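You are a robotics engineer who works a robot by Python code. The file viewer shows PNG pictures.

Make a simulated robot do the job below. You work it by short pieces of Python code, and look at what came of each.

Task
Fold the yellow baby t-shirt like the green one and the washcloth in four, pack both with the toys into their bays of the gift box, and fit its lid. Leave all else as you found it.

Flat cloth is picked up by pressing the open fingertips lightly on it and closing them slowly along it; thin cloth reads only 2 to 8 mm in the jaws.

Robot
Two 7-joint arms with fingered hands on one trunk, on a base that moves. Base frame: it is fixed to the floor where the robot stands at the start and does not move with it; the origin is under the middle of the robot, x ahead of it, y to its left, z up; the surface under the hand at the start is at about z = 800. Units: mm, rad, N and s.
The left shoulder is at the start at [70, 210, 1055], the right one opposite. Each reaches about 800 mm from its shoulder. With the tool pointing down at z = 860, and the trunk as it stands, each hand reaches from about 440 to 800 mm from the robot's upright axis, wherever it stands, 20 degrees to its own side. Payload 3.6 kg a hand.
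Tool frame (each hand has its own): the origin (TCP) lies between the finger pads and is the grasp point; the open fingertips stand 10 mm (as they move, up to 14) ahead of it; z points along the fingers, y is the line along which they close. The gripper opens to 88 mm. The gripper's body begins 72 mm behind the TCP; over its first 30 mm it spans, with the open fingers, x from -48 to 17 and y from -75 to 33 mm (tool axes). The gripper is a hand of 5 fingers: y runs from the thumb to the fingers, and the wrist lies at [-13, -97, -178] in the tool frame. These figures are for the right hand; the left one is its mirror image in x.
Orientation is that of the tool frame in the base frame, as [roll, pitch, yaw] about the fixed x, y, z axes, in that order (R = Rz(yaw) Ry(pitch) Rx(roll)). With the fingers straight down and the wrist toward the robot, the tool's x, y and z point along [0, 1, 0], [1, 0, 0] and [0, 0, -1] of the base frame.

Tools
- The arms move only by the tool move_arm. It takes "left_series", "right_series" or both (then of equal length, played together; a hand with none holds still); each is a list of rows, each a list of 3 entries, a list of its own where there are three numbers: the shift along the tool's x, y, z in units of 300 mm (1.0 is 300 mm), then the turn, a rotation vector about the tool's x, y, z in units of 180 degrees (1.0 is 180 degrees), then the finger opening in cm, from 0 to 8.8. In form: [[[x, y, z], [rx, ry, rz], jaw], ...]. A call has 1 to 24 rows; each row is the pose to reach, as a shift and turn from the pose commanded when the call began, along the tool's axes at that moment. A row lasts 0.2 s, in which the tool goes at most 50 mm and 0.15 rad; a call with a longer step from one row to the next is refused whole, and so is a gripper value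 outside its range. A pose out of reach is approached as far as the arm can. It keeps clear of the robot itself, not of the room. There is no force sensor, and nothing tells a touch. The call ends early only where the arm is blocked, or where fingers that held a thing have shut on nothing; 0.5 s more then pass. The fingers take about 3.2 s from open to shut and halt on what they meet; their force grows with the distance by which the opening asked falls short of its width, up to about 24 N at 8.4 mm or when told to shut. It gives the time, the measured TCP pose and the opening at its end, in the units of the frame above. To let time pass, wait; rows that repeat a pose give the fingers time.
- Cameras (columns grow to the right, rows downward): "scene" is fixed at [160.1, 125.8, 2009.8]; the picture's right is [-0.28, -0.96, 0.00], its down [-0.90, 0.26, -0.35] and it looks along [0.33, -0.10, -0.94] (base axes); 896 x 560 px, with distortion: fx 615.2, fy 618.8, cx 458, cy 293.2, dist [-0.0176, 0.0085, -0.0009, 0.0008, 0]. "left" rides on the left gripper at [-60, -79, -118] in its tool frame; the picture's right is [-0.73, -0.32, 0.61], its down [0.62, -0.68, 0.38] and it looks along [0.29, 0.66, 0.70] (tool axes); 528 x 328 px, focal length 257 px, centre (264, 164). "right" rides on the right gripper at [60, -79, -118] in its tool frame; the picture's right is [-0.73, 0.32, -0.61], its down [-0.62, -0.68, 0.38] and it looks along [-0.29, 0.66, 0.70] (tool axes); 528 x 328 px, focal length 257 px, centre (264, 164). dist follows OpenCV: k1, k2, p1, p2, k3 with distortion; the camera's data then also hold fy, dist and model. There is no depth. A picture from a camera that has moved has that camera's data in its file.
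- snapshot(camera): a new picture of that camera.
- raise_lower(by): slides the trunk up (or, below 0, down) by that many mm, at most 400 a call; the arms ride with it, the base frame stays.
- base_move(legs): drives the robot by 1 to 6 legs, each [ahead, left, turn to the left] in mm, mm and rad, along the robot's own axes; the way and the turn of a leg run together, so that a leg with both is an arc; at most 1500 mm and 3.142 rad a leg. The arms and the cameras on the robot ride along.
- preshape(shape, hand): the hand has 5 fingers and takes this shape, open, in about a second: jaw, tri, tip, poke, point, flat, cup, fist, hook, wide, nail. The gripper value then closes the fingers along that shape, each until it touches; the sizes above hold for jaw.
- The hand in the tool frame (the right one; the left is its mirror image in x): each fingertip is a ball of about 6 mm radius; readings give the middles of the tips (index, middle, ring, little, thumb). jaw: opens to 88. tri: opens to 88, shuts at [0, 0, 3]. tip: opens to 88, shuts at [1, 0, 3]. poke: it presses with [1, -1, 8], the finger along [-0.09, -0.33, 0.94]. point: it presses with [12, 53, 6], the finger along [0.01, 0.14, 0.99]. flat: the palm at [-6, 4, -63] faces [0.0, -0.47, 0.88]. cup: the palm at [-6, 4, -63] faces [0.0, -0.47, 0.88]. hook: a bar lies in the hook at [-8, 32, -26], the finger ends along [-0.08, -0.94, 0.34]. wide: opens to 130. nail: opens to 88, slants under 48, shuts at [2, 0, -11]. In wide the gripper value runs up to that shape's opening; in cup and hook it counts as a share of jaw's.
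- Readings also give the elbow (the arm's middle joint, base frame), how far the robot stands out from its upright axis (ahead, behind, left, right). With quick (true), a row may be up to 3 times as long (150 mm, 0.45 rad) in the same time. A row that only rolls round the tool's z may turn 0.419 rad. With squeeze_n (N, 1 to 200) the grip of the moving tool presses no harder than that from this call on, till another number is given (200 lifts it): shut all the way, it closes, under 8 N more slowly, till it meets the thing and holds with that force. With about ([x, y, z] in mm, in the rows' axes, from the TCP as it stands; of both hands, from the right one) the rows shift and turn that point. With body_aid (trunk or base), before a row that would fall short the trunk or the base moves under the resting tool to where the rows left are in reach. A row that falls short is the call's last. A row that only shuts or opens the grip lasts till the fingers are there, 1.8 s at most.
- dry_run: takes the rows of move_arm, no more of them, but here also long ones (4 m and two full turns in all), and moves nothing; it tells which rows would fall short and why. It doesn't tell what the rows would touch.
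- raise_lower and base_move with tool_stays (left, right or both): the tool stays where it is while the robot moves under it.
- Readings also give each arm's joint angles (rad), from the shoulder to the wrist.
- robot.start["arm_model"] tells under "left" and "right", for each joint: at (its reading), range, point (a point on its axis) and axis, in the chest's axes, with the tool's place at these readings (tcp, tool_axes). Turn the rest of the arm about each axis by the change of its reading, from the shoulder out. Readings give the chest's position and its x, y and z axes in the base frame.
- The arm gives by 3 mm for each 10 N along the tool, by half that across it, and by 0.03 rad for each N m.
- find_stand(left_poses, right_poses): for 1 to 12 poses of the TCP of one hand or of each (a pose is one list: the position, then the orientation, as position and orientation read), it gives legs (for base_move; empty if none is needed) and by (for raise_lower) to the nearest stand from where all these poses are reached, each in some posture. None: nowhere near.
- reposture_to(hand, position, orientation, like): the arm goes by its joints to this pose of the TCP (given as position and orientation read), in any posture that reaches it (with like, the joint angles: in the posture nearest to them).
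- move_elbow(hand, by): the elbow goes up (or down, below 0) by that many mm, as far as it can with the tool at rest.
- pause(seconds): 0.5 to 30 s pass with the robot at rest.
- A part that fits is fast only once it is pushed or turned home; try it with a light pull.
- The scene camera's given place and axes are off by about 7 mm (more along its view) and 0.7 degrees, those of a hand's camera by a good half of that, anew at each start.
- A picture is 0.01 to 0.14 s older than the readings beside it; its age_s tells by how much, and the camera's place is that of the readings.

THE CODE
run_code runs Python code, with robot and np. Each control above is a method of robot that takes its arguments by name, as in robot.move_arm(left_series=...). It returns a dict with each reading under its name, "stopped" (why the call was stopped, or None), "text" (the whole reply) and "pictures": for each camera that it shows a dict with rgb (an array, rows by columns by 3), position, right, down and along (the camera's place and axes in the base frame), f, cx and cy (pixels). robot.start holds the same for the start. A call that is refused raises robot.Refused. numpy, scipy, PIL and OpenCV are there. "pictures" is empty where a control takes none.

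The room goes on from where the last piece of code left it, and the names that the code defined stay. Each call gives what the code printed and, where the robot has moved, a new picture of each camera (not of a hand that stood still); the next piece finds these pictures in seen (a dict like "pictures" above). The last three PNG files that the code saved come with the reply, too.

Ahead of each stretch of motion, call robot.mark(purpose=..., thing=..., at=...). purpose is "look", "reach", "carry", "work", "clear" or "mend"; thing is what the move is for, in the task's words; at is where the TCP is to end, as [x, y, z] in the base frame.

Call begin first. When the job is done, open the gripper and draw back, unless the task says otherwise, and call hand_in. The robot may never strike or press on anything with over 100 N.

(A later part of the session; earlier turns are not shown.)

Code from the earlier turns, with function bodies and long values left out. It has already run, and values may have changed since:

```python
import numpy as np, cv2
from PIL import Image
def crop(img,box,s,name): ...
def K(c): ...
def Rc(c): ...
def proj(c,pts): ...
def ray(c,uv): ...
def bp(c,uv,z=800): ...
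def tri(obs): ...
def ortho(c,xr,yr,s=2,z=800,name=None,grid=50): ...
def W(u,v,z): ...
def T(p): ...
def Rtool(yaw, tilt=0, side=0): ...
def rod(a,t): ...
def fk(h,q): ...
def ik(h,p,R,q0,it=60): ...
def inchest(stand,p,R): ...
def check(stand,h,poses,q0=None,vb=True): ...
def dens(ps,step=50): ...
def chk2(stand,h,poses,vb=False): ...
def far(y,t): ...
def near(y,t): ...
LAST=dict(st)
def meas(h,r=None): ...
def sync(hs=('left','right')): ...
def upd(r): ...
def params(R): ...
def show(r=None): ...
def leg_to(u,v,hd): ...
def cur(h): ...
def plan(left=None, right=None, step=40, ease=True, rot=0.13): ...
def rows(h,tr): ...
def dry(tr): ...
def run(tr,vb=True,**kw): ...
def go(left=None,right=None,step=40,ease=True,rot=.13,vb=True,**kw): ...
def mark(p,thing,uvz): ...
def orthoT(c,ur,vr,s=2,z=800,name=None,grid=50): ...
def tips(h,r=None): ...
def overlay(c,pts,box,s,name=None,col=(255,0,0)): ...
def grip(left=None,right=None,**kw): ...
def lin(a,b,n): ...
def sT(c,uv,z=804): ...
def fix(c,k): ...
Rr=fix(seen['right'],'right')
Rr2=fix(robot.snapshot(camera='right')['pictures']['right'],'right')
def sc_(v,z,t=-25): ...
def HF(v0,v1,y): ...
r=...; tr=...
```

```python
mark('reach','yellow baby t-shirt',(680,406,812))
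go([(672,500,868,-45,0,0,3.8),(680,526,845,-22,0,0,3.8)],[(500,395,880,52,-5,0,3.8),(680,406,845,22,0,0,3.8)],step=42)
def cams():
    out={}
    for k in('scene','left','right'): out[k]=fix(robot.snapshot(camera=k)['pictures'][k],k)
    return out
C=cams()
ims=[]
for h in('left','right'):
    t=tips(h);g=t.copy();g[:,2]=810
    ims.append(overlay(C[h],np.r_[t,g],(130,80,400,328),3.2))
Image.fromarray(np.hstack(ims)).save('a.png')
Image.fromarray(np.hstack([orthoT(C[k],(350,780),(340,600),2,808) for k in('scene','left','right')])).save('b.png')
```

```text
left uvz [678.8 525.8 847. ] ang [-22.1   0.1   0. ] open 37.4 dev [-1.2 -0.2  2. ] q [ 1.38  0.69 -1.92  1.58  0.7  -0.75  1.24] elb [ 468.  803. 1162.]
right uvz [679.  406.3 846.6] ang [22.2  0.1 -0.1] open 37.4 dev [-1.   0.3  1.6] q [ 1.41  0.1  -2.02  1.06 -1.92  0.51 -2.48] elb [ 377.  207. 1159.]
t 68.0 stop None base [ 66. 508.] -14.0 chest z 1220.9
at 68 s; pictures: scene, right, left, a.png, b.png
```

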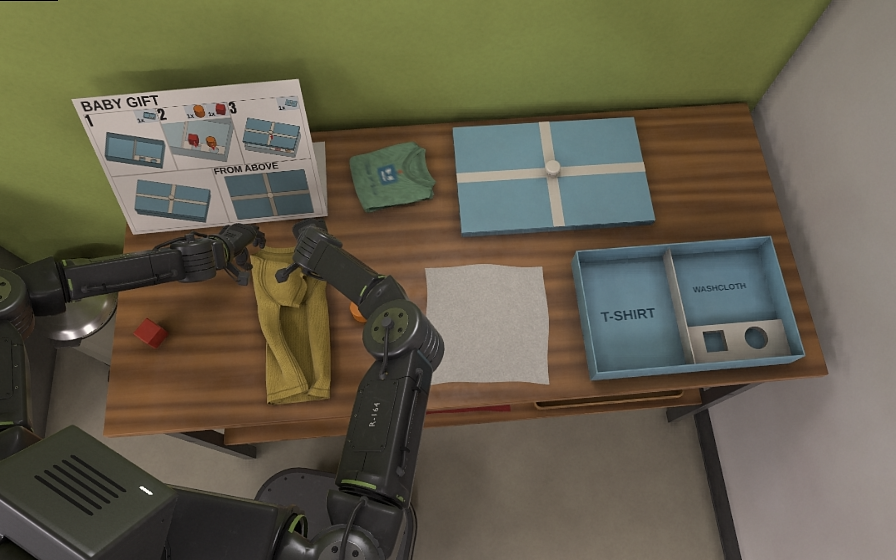

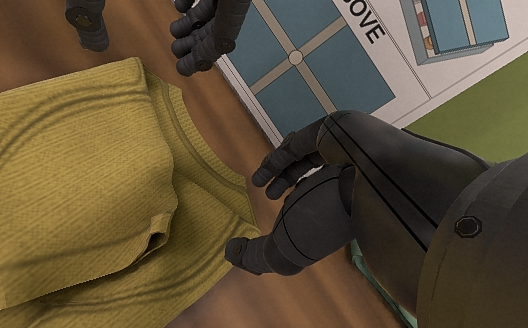

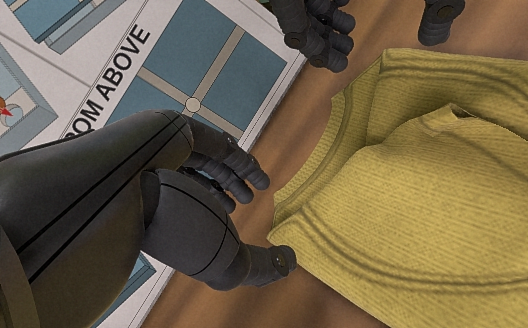

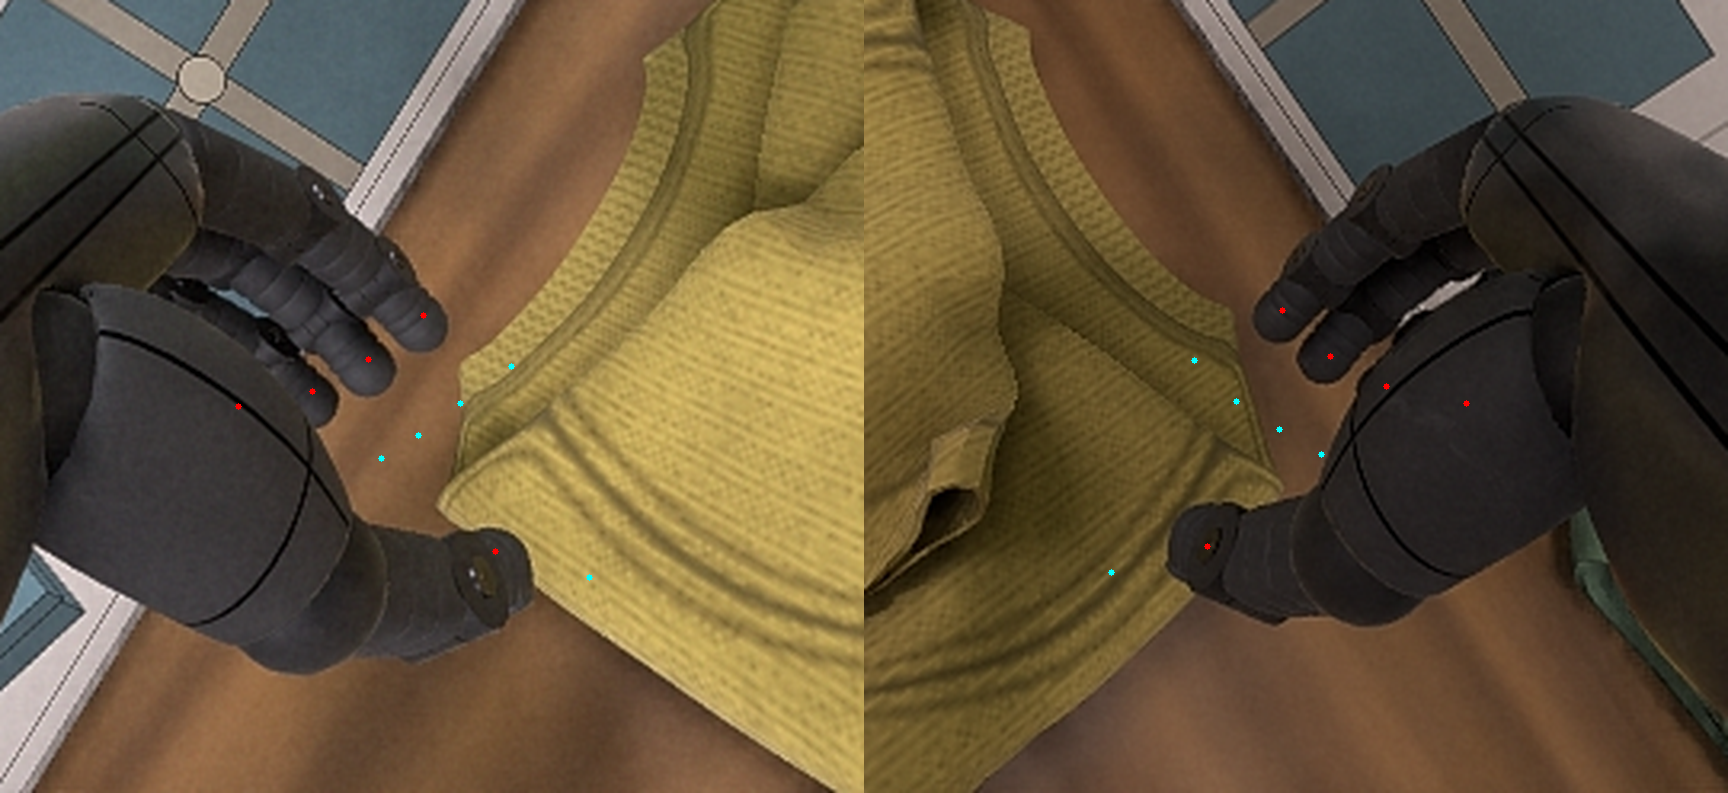

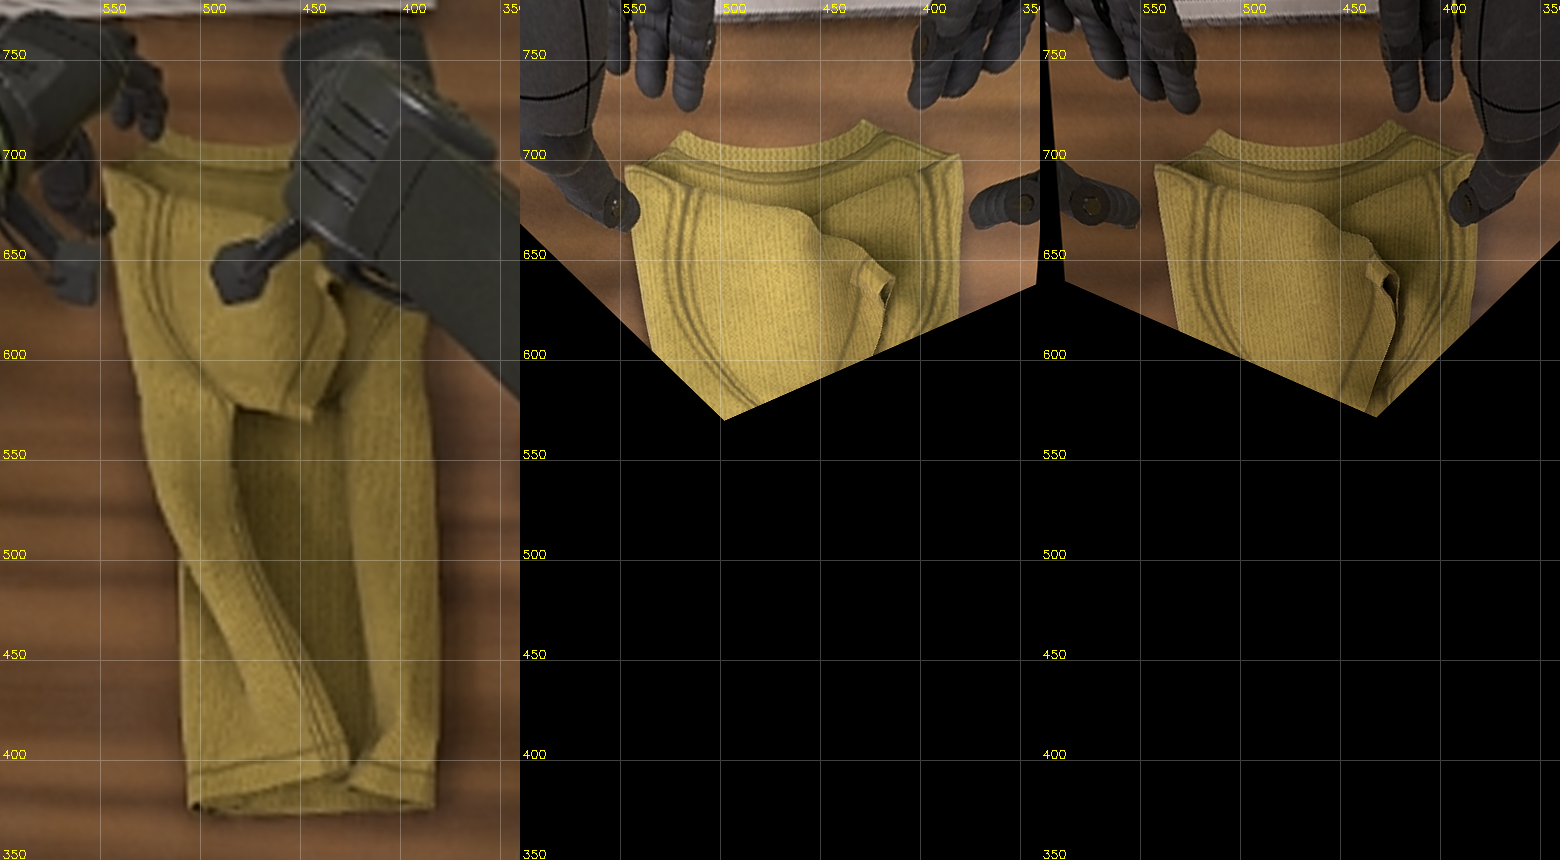

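```python
go([(678,523,822,-22,-3,0,3.8),(678,522,809,-22,-3,0,3.8)],[(680,408,822,22,-3,0,3.8),(680,408,809,22,-3,0,3.8)],step=14)
grip([2.0,0],[2.0,0])
print(LAST['left_fingertips'],LAST['right_fingertips'])
C=cams()
Image.fromarray(np.hstack([overlay(C[h],tips(h),(130,80,400,328),3.2) for h in('left','right')])).save('a.png')
orthoT(C['scene'],(350,780),(340,600),2,808,'b.png');
```

```text
left uvz [677.  521.7 812.6] ang [-22.   -2.7   0.1] open 37.6 dev [-1.  -0.3  3.6] q [ 1.31  0.62 -1.92  1.46  0.74 -0.71  1.2 ] elb [ 470.  784. 1144.]
right uvz [678.7 408.2 812.3] ang [22.2 -2.7  0.1] open 37.9 dev [-1.3  0.2  3.3] q [ 1.32  0.03 -2.    0.87 -1.78  0.51 -2.67] elb [ 375.  232. 1132.]
t 69.2 stop None base [ 66. 508.] -14.0 chest z 1221.1
left uvz [676.9 521.5 811.4] ang [-22.1  -2.7   0.1] open 12.5 dev [-1.1 -0.5  2.4] q [ 1.31  0.62 -1.92  1.46  0.74 -0.71  1.2 ] elb [ 470.  784. 1144.]
right uvz [678.9 408.2 811.5] ang [22.2 -2.8  0.1] open 12.6 dev [-1.1  0.2  2.5] q [ 1.32  0.03 -2.    0.87 -1.78  0.51 -2.67] elb [ 375.  232. 1132.]
t 70.9 stop None base [ 66. 508.] -14.0 chest z 1220.9
[[-3.7, 11.8, 1.8], [9.0, 9.8, 1.5], [23.4, 8.7, -0.3], [35.6, 10.4, -9.9], [-1.2, -2.3, -2.2]] [[5.1, 11.9, 2.5], [-10.4, 11.2, 1.6], [-23.9, 8.9, 0.1], [-36.4, 9.7, -9.9], [0.3, -1.9, -2.2]]
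at 71 s; pictures: scene, right, left, a.png, b.png
```

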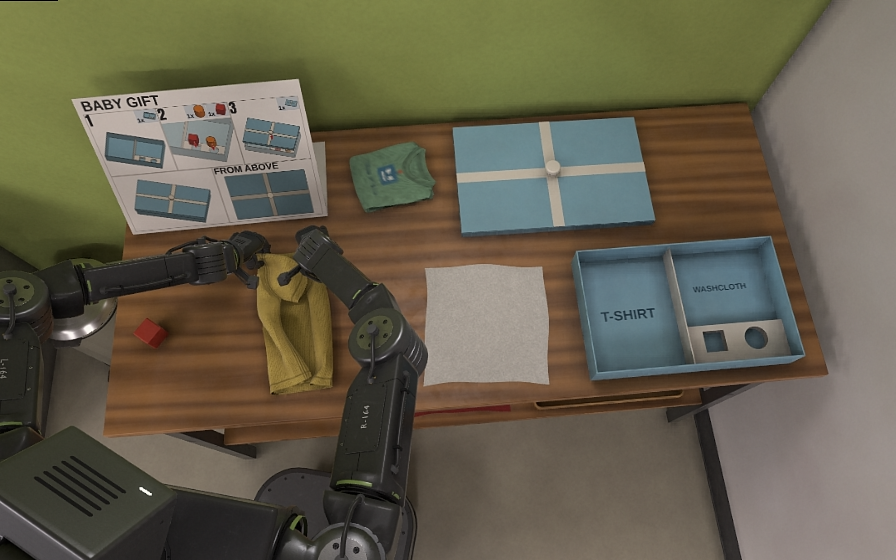

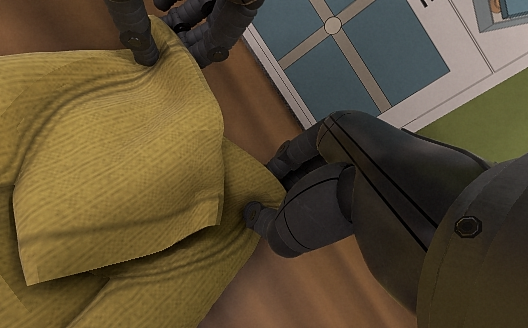

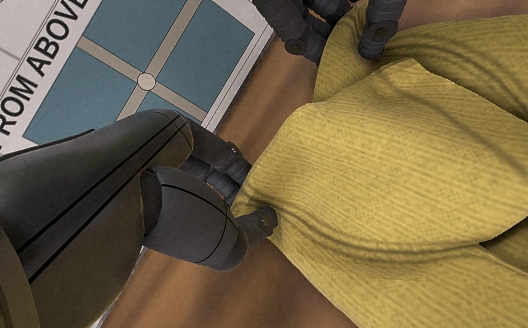

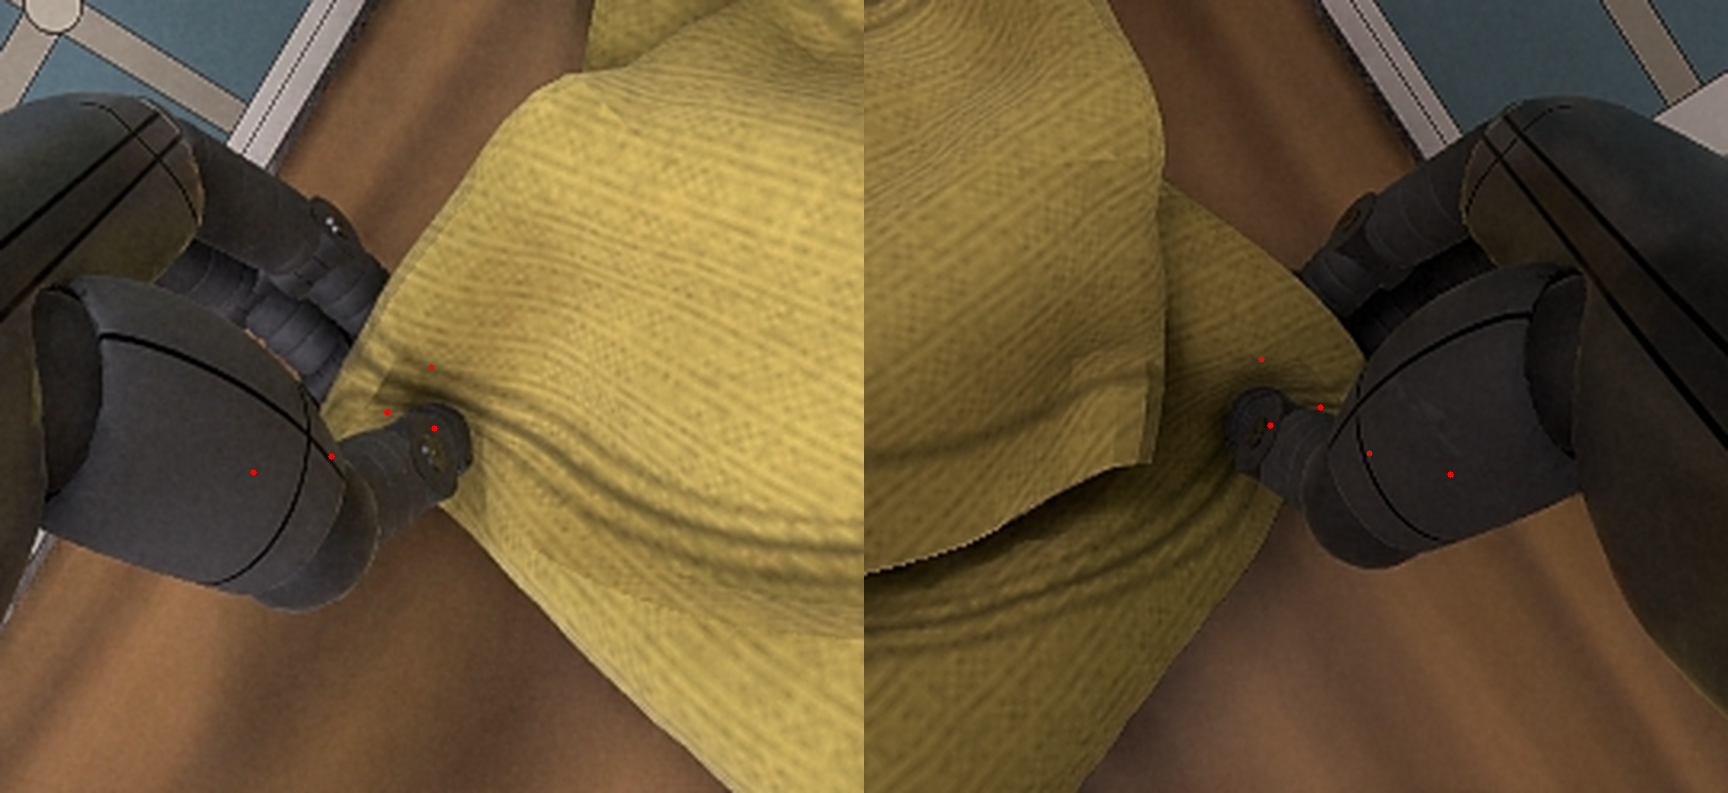

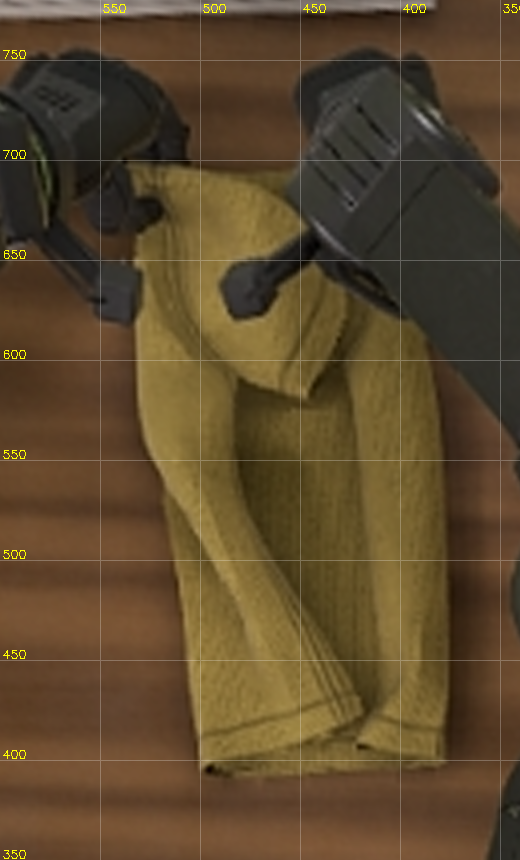

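```python
mark('work','yellow baby t-shirt',(448,386,835))
go([(670,521,855,-22,0,0,0),(630,517,905,-22,0,0,0),(560,509,925,-22,0,0,0)],[(672,407,855,22,0,0,0),(632,403,905,22,0,0,0),(563,395,925,22,0,0,0)],step=20)
C=cams();orthoT(C['scene'],(330,780),(340,600),2,808,'b.png');
```

```text
left uvz [558.7 508.1 927.1] ang [-22.1   0.2  -0.1] open 1.0 dev [-1.3 -0.9  2.1] q [ 1.48  0.82 -1.88  2.15  0.63 -1.16  1.48] elb [ 458.  836. 1192.]
right uvz [561.6 395.1 927.4] ang [22.1  0.2  0.1] open 6.6 dev [-1.4  0.1  2.4] q [ 1.63  0.43 -2.01  1.84 -2.29  0.78 -1.97] elb [ 341.  113. 1225.]
t 74.0 stop None base [ 66. 508.] -14.0 chest z 1220.8
at 74 s; pictures: scene, right, left, b.png
```

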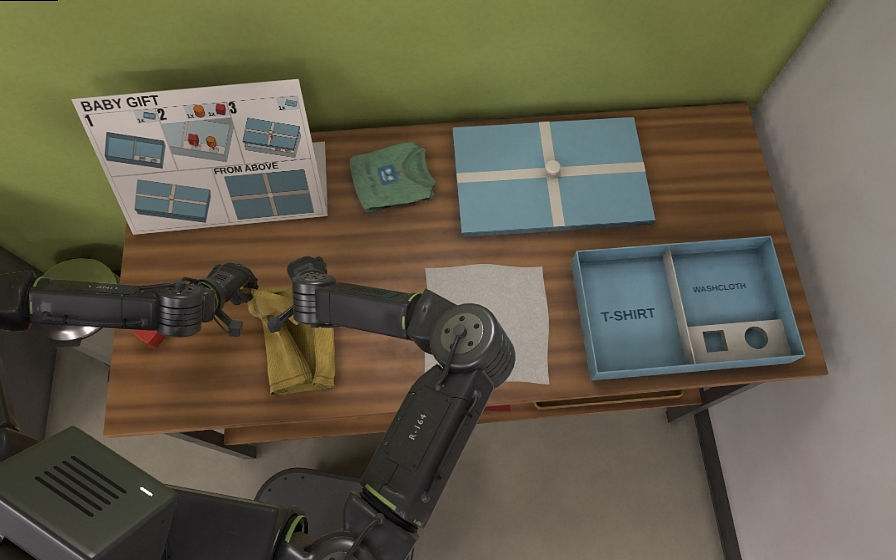

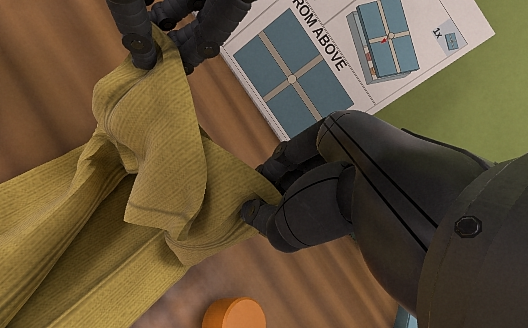

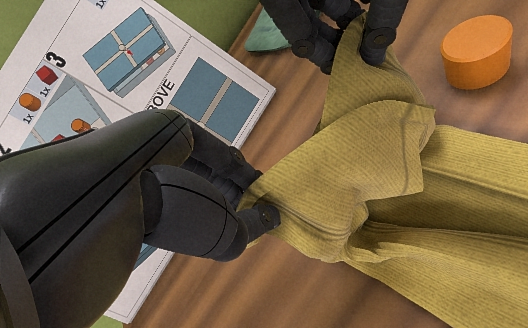

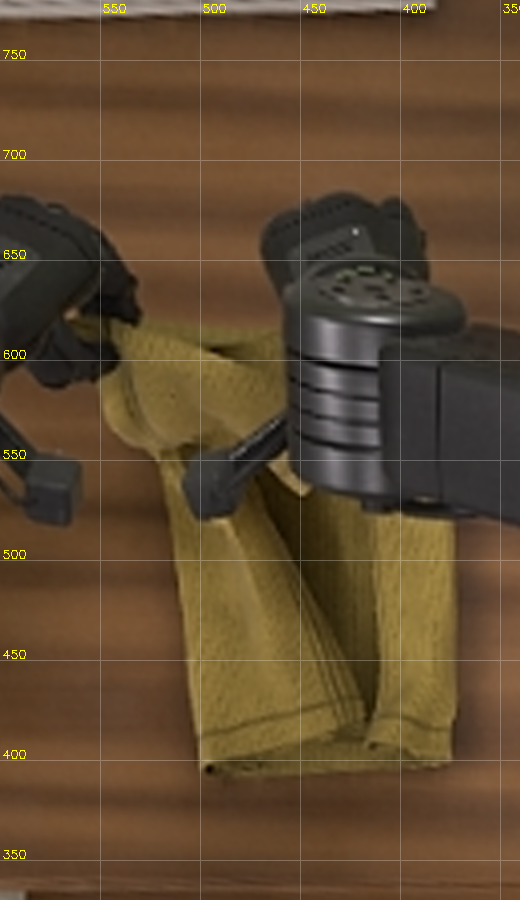

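```python
go([(505,503,908,-24,0,0,0),(465,499,872,-26,0,0,0),(445,498,836,-27,0,0,0)],[(508,389,908,24,0,0,0),(468,385,872,26,0,0,0),(448,384,836,27,0,0,0)],step=18)
C=cams();orthoT(C['scene'],(330,680),(300,600),2.5,815,'b.png');
```

```text
left uvz [443.5 496.8 837.4] ang [-26.8   0.1  -0.1] open 1.0 dev [-1.5 -1.2  1.4] q [ 1.21  0.7  -2.04  2.28  0.2  -1.31  1.73] elb [ 454.  810. 1120.]
right uvz [447.2 384.  837.3] ang [26.8  0.2  0.1] open 6.6 dev [-0.8 -0.   1.3] q [ 1.37  0.59 -2.1   2.1  -2.8   0.86 -1.77] elb [ 303.   77. 1153.]
t 77.0 stop None base [ 66. 508.] -14.0 chest z 1220.2
at 77 s; pictures: scene, right, left, b.png
```

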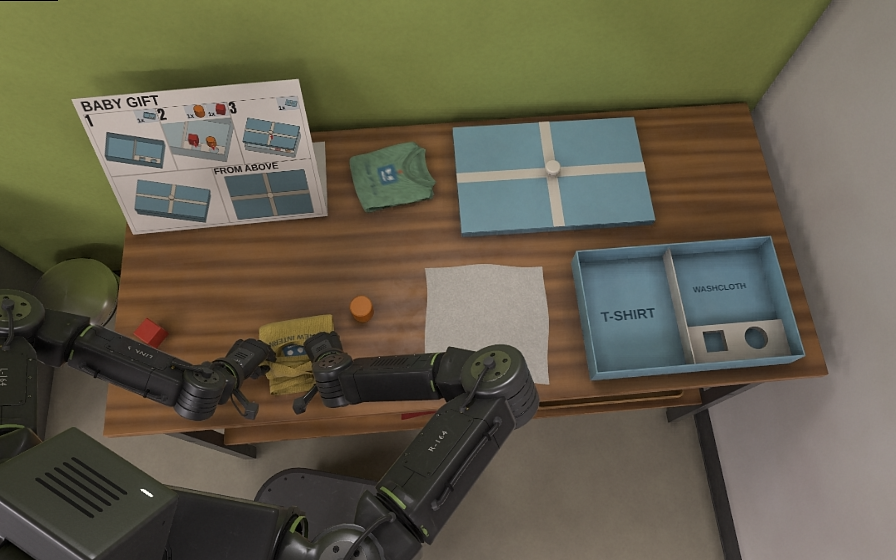

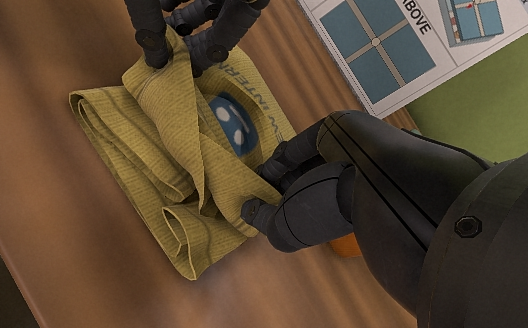

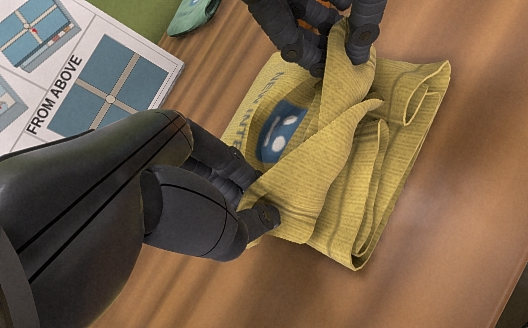

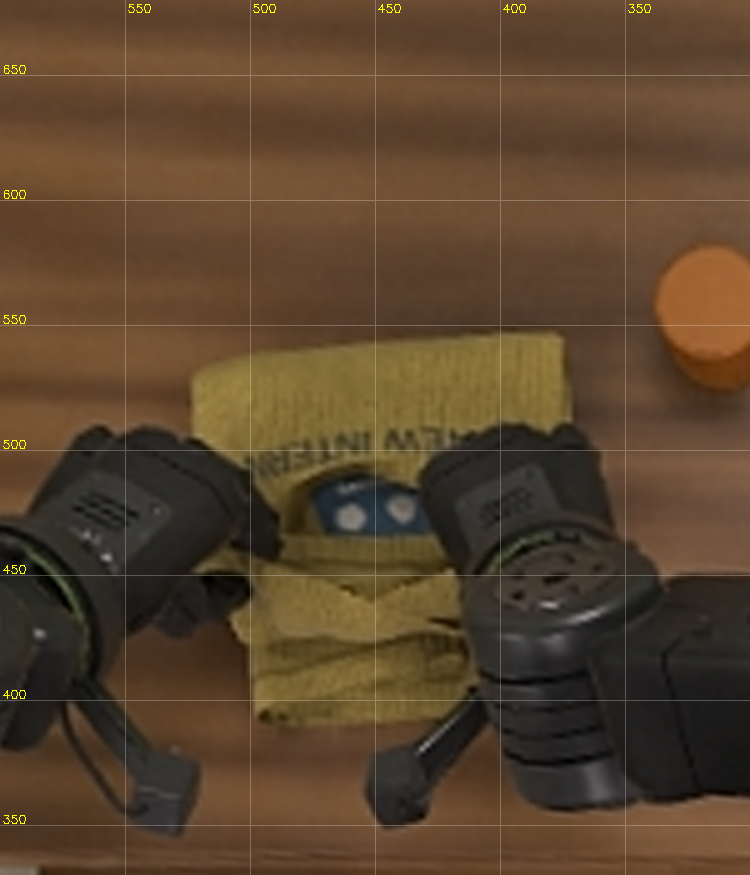

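```python
l0=cur('left');r0=cur('right')
la=np.array([424,500,834,-30,-12,0,0]);ra=np.array([427,386,834,30,-12,0,0])
lb=np.array([420,500,836,-30,-18,0,4.0]);rb=np.array([423,386,836,30,-18,0,4.0])
tl=np.r_[lin(l0,la,4),lin(la,lb,7)];tr_=np.r_[lin(r0,ra,4),lin(ra,rb,7)]
tl[4:,6]=np.linspace(1.3,4,7);tr_[4:,6]=np.linspace(1.3,4,7)
ex=lambda a,d:lin(a,a+np.array(d),3)
r=robot.dry_run(left_series=rows('left',np.r_[tl,ex(lb,[-65,0,0,0,-7,0,0])]),right_series=rows('right',np.r_[tr_,ex(rb,[-65,0,0,0,-7,0,0])]));print(r['text'][:700])
r=robot.dry_run(left_series=rows('left',tl),right_series=rows('right',tr_));print(r['text'][:300])
if 'every row' in r['text']:
    run({'left':tl,'right':tr_})
    C=cams();orthoT(C['scene'],(330,680),(300,600),2.5,815,'b.png')
    Image.fromarray(np.hstack([overlay(C['left'],tips('left'),(200,20,480,300),3),overlay(C['right'],tips('right'),(48,20,328,300),3)])).save('a.png')
```

```text
every row is in reach
left fingertips at the last pose, as now bent (base frame): [[449.0, 410.0, 828.0], [456.0, 422.0, 831.0], [462.0, 436.0, 836.0], [475.0, 442.0, 845.0], [443.0, 418.0, 838.0]]
right fingertips at the last pose, as now bent (base frame): [[433.0, 315.0, 830.0], [437.0, 301.0, 830.0], [438.0, 286.0, 835.0], [447.0, 276.0, 844.0], [426.0, 310.0, 838.0]]
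every row is in reach
left fingertips at the last pose, as now bent (base frame): [[513.0, 396.0, 829.0], [520.0, 409.0, 832.0], [526.0, 423.0, 836.0], [538.0, 430.0, 846.0], [507.0, 405.0, 838.0]]
right fingertips at the last pose, as now bent (base frame): [[498.0, 303.0, 831.0], [502.0, 288.0, 83
left uvz [418.5 499.3 838. ] ang [-30. -18.  -0.] open 39.0 dev [-1.5 -0.7  2. ] q [ 1.31  0.64 -2.    2.22  0.68 -1.23  1.54] elb [ 468.  791. 1143.]
right uvz [422.3 385.3 837.6] ang [ 30.1 -17.7   0.1] open 38.2 dev [-0.7 -0.7  1.6] q [ 1.54  0.43 -2.18  2.03 -2.27  0.87 -1.99] elb [ 340.  114. 1194.]
t 79.9 stop None base [ 66. 508.] -14.0 chest z 1220.5
at 80 s; pictures: scene, right, left, b.png, a.png
```

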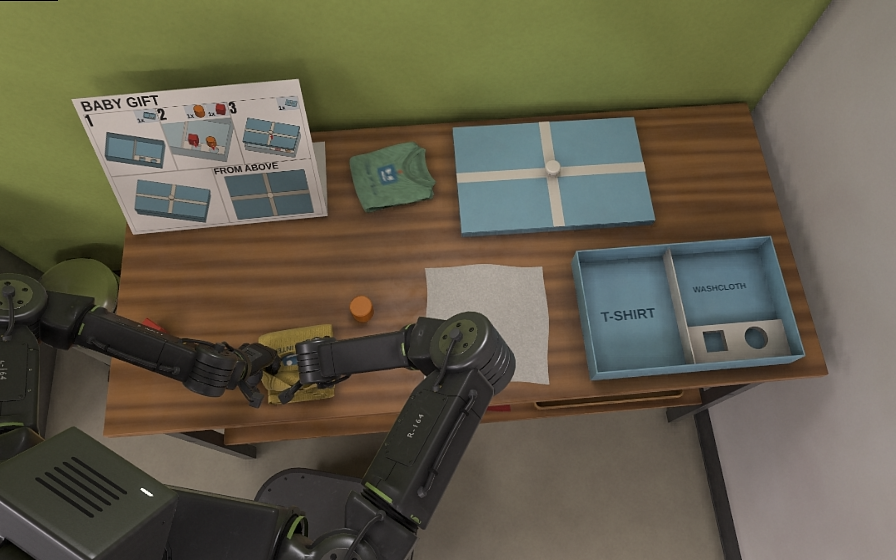

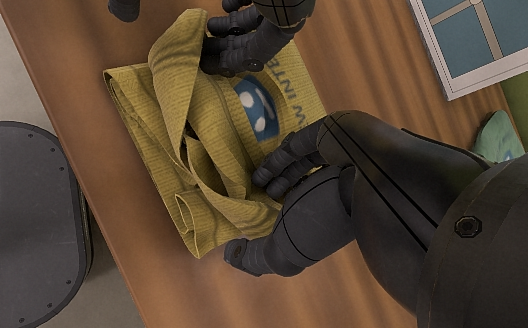

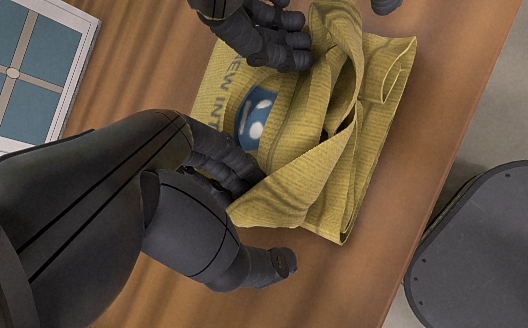

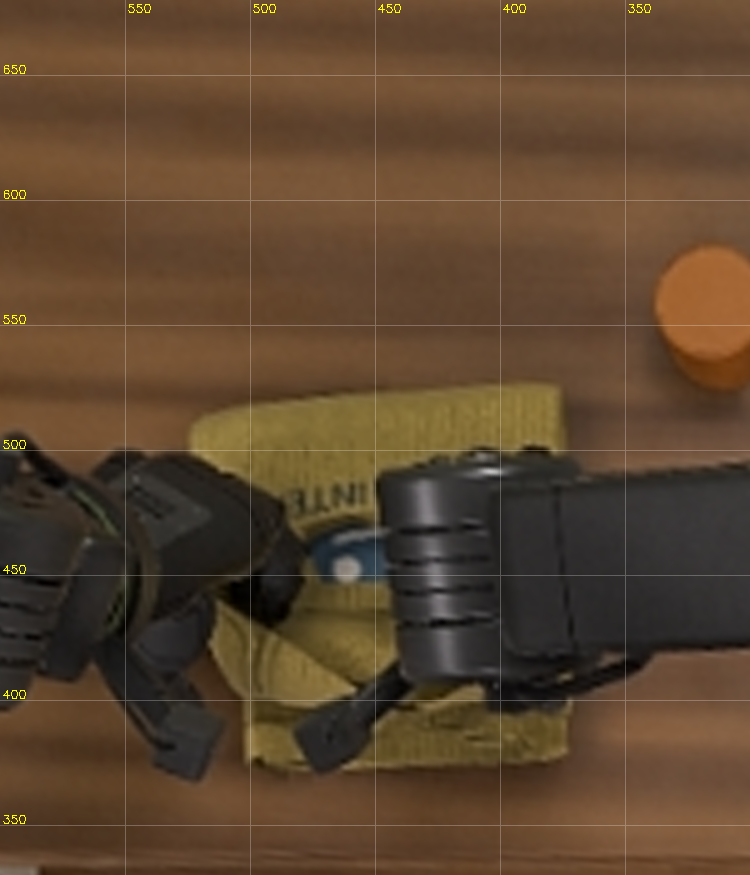

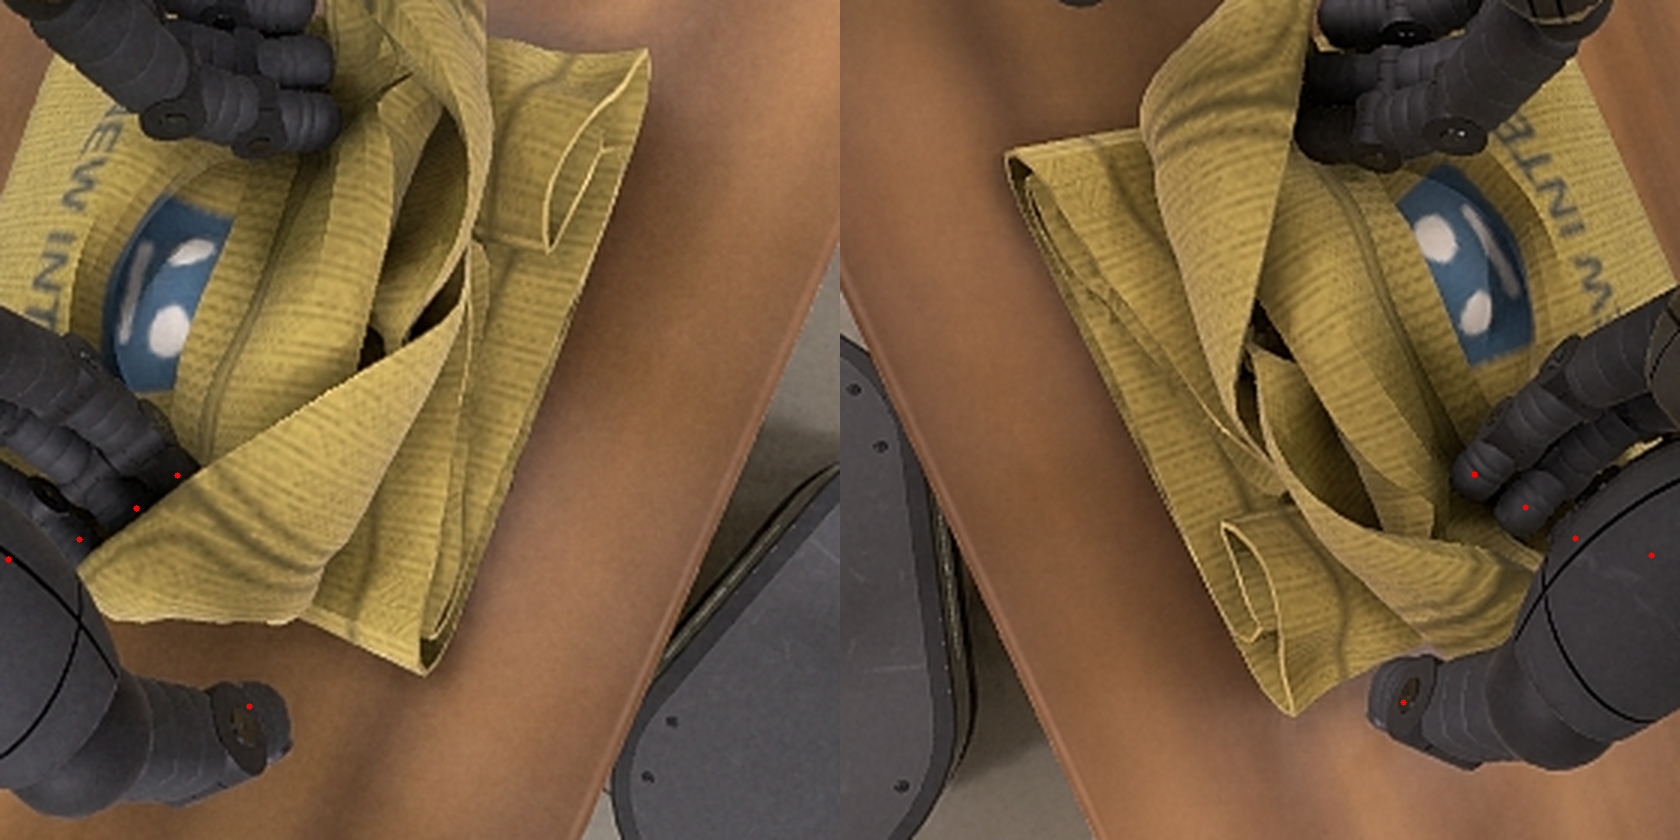

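```python
Lc,Rc_=C['left'],C['right']
def dense(cA,cB,ur,vr,zs,win=9,s=1):
    def g(c,z):
        im=orthoT(c,ur,vr,s,z,grid=0).astype(np.float32).mean(2); m=cv2.blur(im,(win,win)); d=im-m
        return d/np.sqrt(cv2.blur(d*d,(win,win))+4)
    sc_=np.array([cv2.GaussianBlur(g(cA,z)*g(cB,z),(0,0),win/3) for z in zs])
    return np.array(zs)[sc_.argmax(0)],sc_.max(0)
def hmap(cA,cB,ur,vr,zs,name,s=2,win=13,up=2):
    H,Q=dense(cA,cB,ur,vr,zs,win,s)
    col=cv2.applyColorMap(((H-zs[0])/(zs[-1]-zs[0])*255).astype(np.uint8),cv2.COLORMAP_TURBO)[:,:,::-1].copy(); col[Q<.35]=0
    col=cv2.resize(col,None,fx=up,fy=up,interpolation=cv2.INTER_NEAREST)
    for u in range(ur[0]+10,ur[1],15):
        for v in range(vr[0]+10,vr[1],15):
            i,j=int((ur[1]-u)*s),int((vr[1]-v)*s)
            if Q[i,j]>.35: cv2.putText(col,str(int(H[i,j]-800)),(j*up-8,i*up+4),0,.4,(255,255,255),1)
    o=orthoT(cA,ur,vr,s*up,float(np.median(H[Q>.5])),grid=20)
    Image.fromarray(np.hstack([col,o])).save(name); return H,Q
H,Q=hmap(Lc,Rc_,(350,540),(350,540),np.arange(796,870,1.),'a.png')
for nm,a,b in[('eyeL',(168,330),(1437,238)),('eyeR',(186,252),(1476,316)),('hemL',(426,676),(1004,153)),('hemR',(649,48),(1293,717))]:
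    p,e=tri([(Lc,(200+a[0]/3,20+a[1]/3)),(Rc_,(48+(b[0]-840)/3,20+b[1]/3))]);print(nm,T(p).round(1),np.round(e,1))
print(T(tips('left')).round(),T(tips('right')).round())
```

```text
eyeL [456.3 453.9 823. ] [0.3 0.3]
eyeR [461.1 434.6 819.9] [1.2 1.2]
hemL [380.5 504.3 790.2] [1.8 1.8]
hemR [384.5 373.1 818.6] [1.4 1.4]
[[437. 484. 827.]
 [443. 494. 827.]
 [452. 506. 831.]
 [462. 516. 839.]
 [396. 513. 845.]] [[440. 401. 826.]
 [448. 389. 827.]
 [455. 378. 830.]
 [466. 369. 838.]
 [400. 372. 843.]]
at 80 s; pictures: a.png
```

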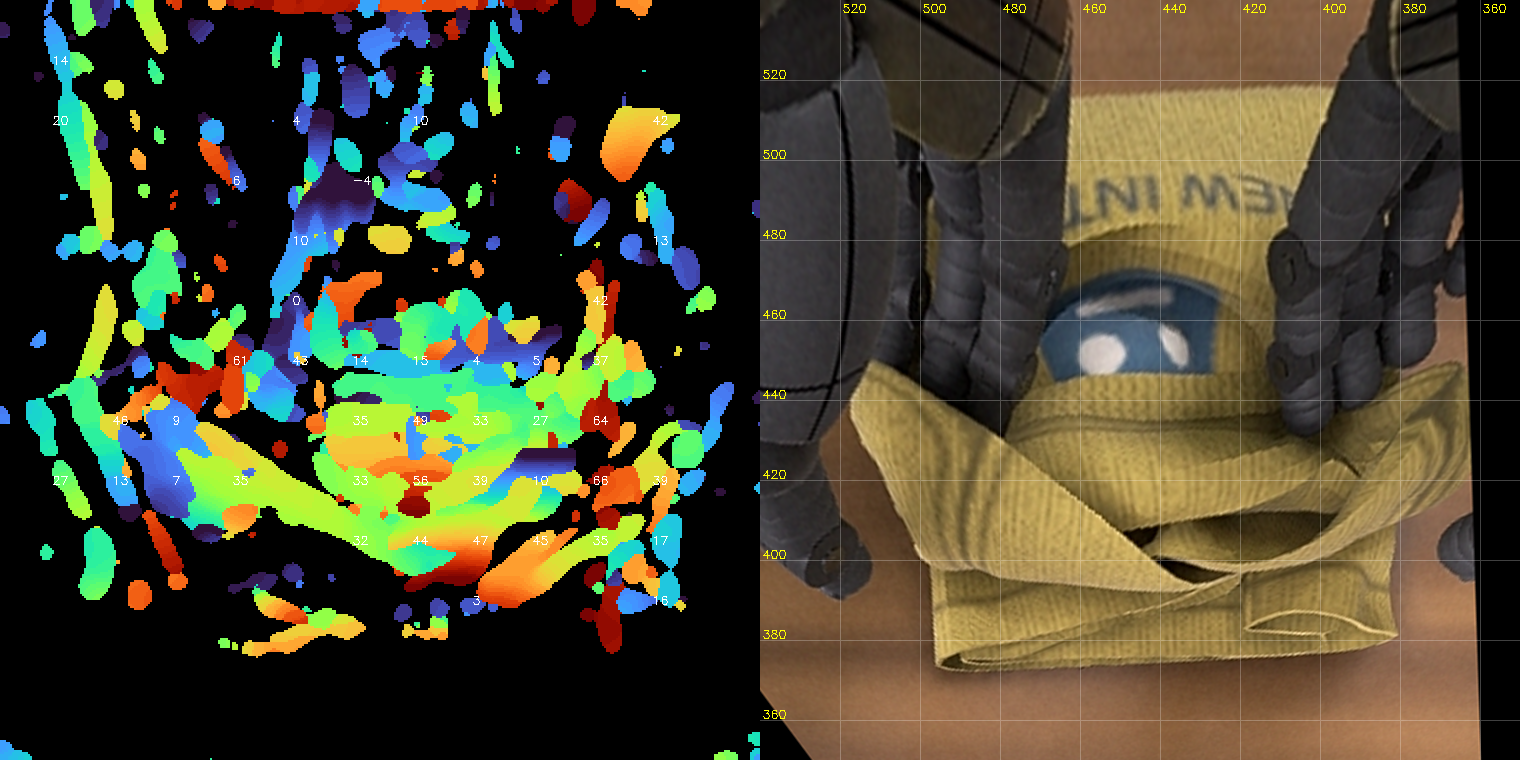

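```python
a=overlay(Lc,np.r_[tips('right')],(230,0,430,110),5);b=overlay(Rc_,np.r_[tips('left')],(100,0,300,110),5)
c=overlay(Lc,np.r_[tips('left')],(170,150,370,290),5);d=overlay(Rc_,np.r_[tips('right')],(160,150,360,290),5)
Image.fromarray(np.vstack([np.hstack([a,b]),np.hstack([c,d])])).save('a.png')
```

```text
at 80 s; pictures: a.png
```

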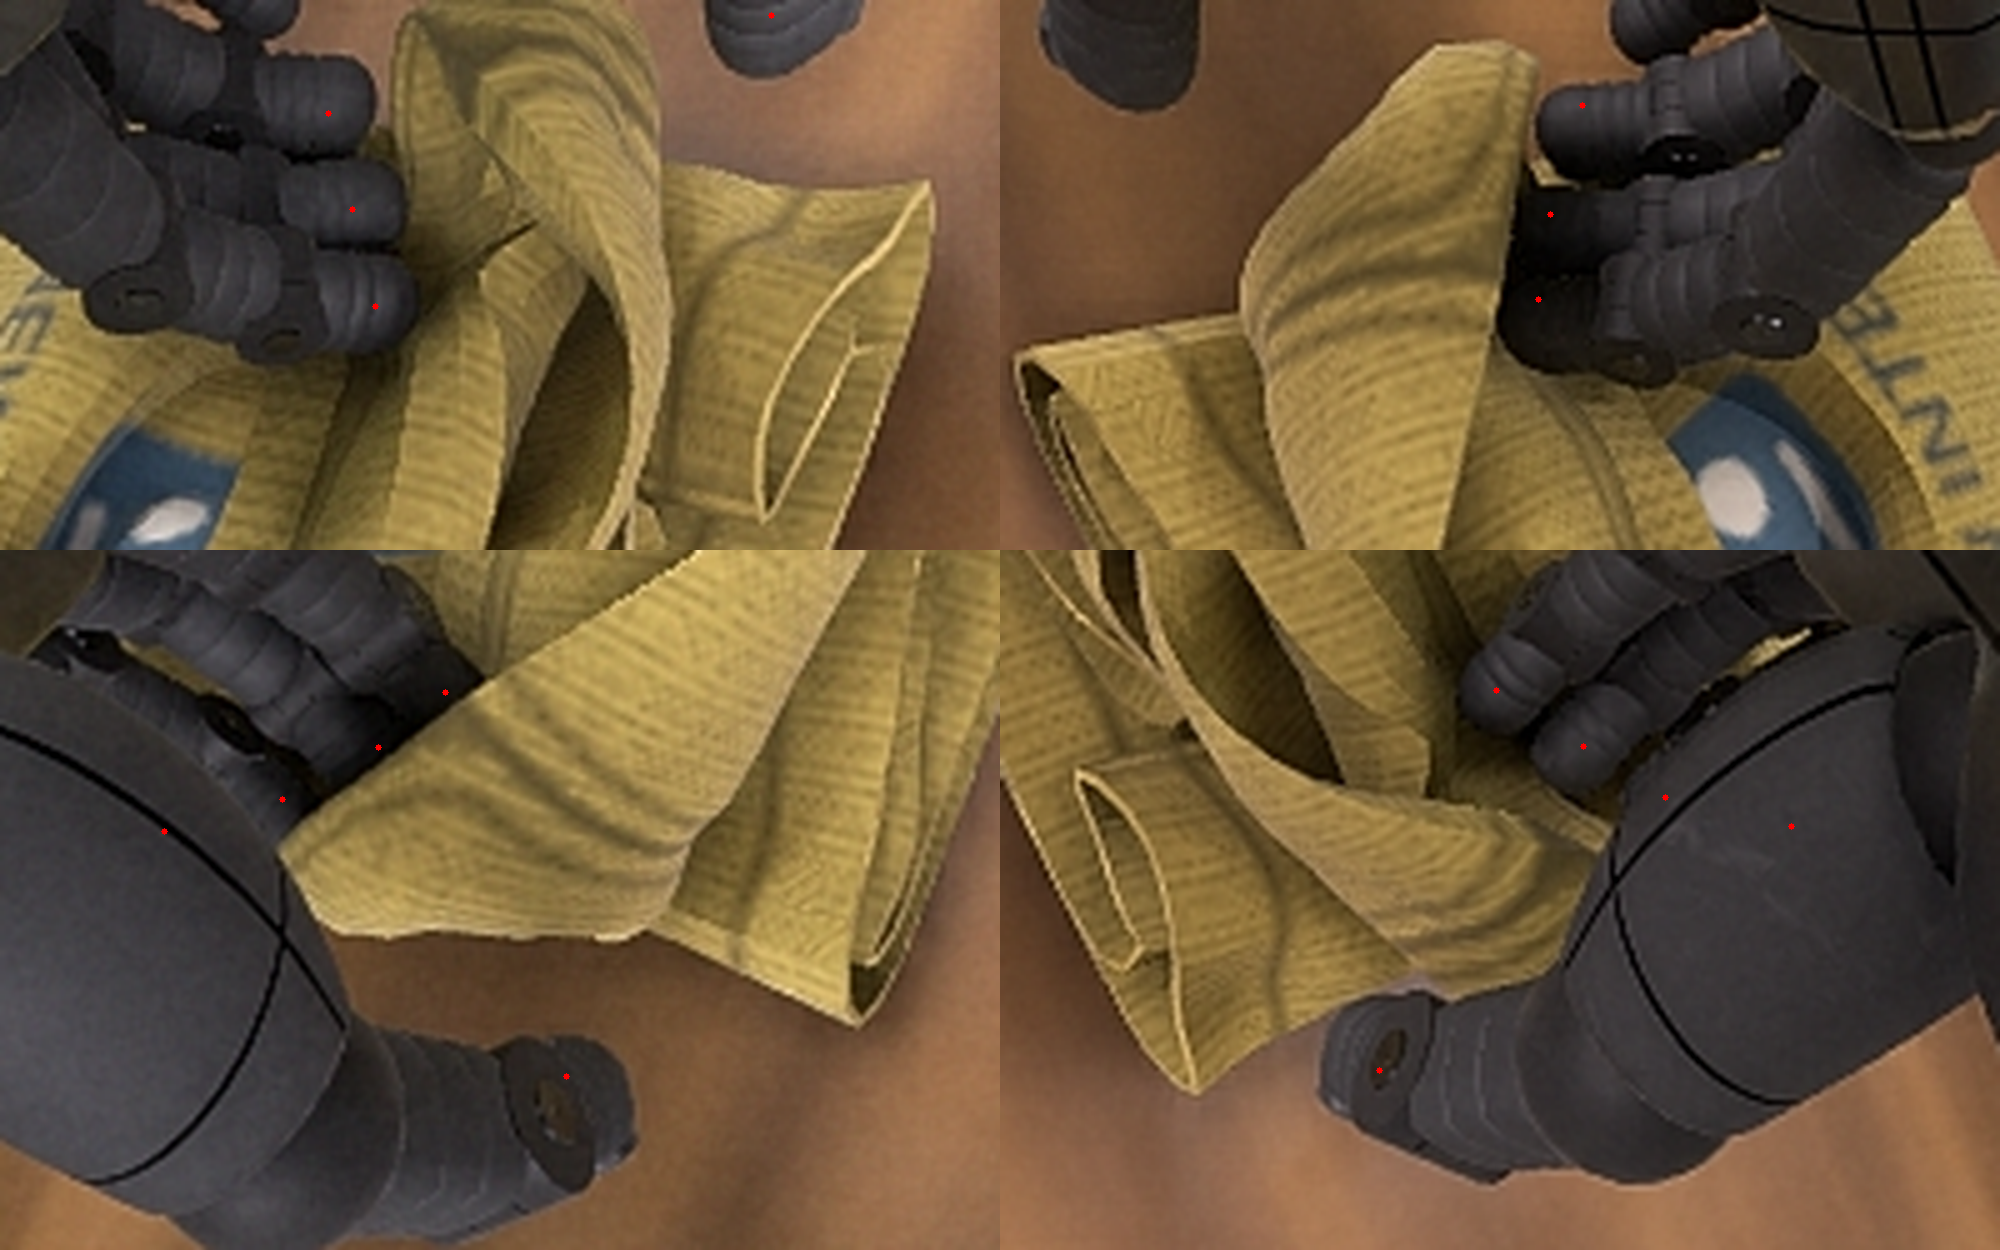

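```python
for nm,a,b in[('Lcorner',(226,210),(207,13)),('Lcorner2',(233,226),(187,9)),('Lbase',(299,226),(148,58)),('Lseam',(266,176),(202,47)),('Rcorner',(312.4,2.4),(286,208)),('Rloop',(383,104),(176,194)),('Rmid',(356,100),(197,183))]:
    p,e=tri([(Lc,a),(Rc_,b)]);print(nm,T(p).round(1),np.round(e,1))
```

```text
Lcorner [448.4 512.  830.9] [0.7 0.7]
Lcorner2 [441.4 520.9 823.7] [2. 2.]
Lbase [410.4 505.5 796.2] [1. 1.]
Lseam [420.1 477.8 854.5] [1.6 1.6]
Rcorner [430.4 383.9 857.5] [0.4 0.4]
Rloop [387.8 412.9 813.5] [1.7 1.7]
Rmid [403.1 414.  812.8] [0.8 0.8]
at 80 s; pictures: none, as the robot has not moved
```

```python
mark('mend','yellow baby t-shirt',(426,388,842))
l0=cur('left');r0=cur('right')
la=np.array([425,499,839,-28,-12,0,3.4]);ra=np.array([427,387,841,28,-12,0,3.4])
tl=np.r_[lin(l0,la,2),[np.r_[la[:6],0]]];tr_=np.r_[lin(r0,ra,2),[np.r_[ra[:6],0]]]
run({'left':tl,'right':tr_})
print(LAST['left_fingertips'],LAST['right_fingertips'])
C=cams()
Image.fromarray(np.hstack([overlay(C['left'],tips('left'),(200,0,480,300),3),overlay(C['right'],tips('right'),(48,0,328,300),3)])).save('a.png')
```

```text
left uvz [423.2 498.2 840.6] ang [-28.1 -12.   -0.1] open 0.0 dev [-1.8 -0.8  1.6] q [ 1.28  0.66 -2.    2.26  0.52 -1.27  1.63] elb [ 463.  797. 1136.]
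right uvz [426.  386.4 842.1] ang [ 27.9 -11.8  -0.1] open 0.0 dev [-1.  -0.6  1.1] q [ 1.5   0.48 -2.15  2.09 -2.45  0.89 -1.88] elb [ 329.  100. 1184.]
t 83.3 stop None base [ 66. 508.] -14.0 chest z 1220.5
[[-5.9, 1.4, 2.8], [9.6, 2.3, 4.7], [22.4, -1.3, -0.5], [35.3, 0.3, -9.4], [0.3, -9.7, 2.3]] [[6.3, 3.5, 3.5], [-9.0, 1.7, 4.1], [-22.5, -1.6, 1.1], [-36.3, -0.6, -10.3], [-0.4, -5.9, 2.8]]
at 84 s; pictures: scene, right, left, a.png
```

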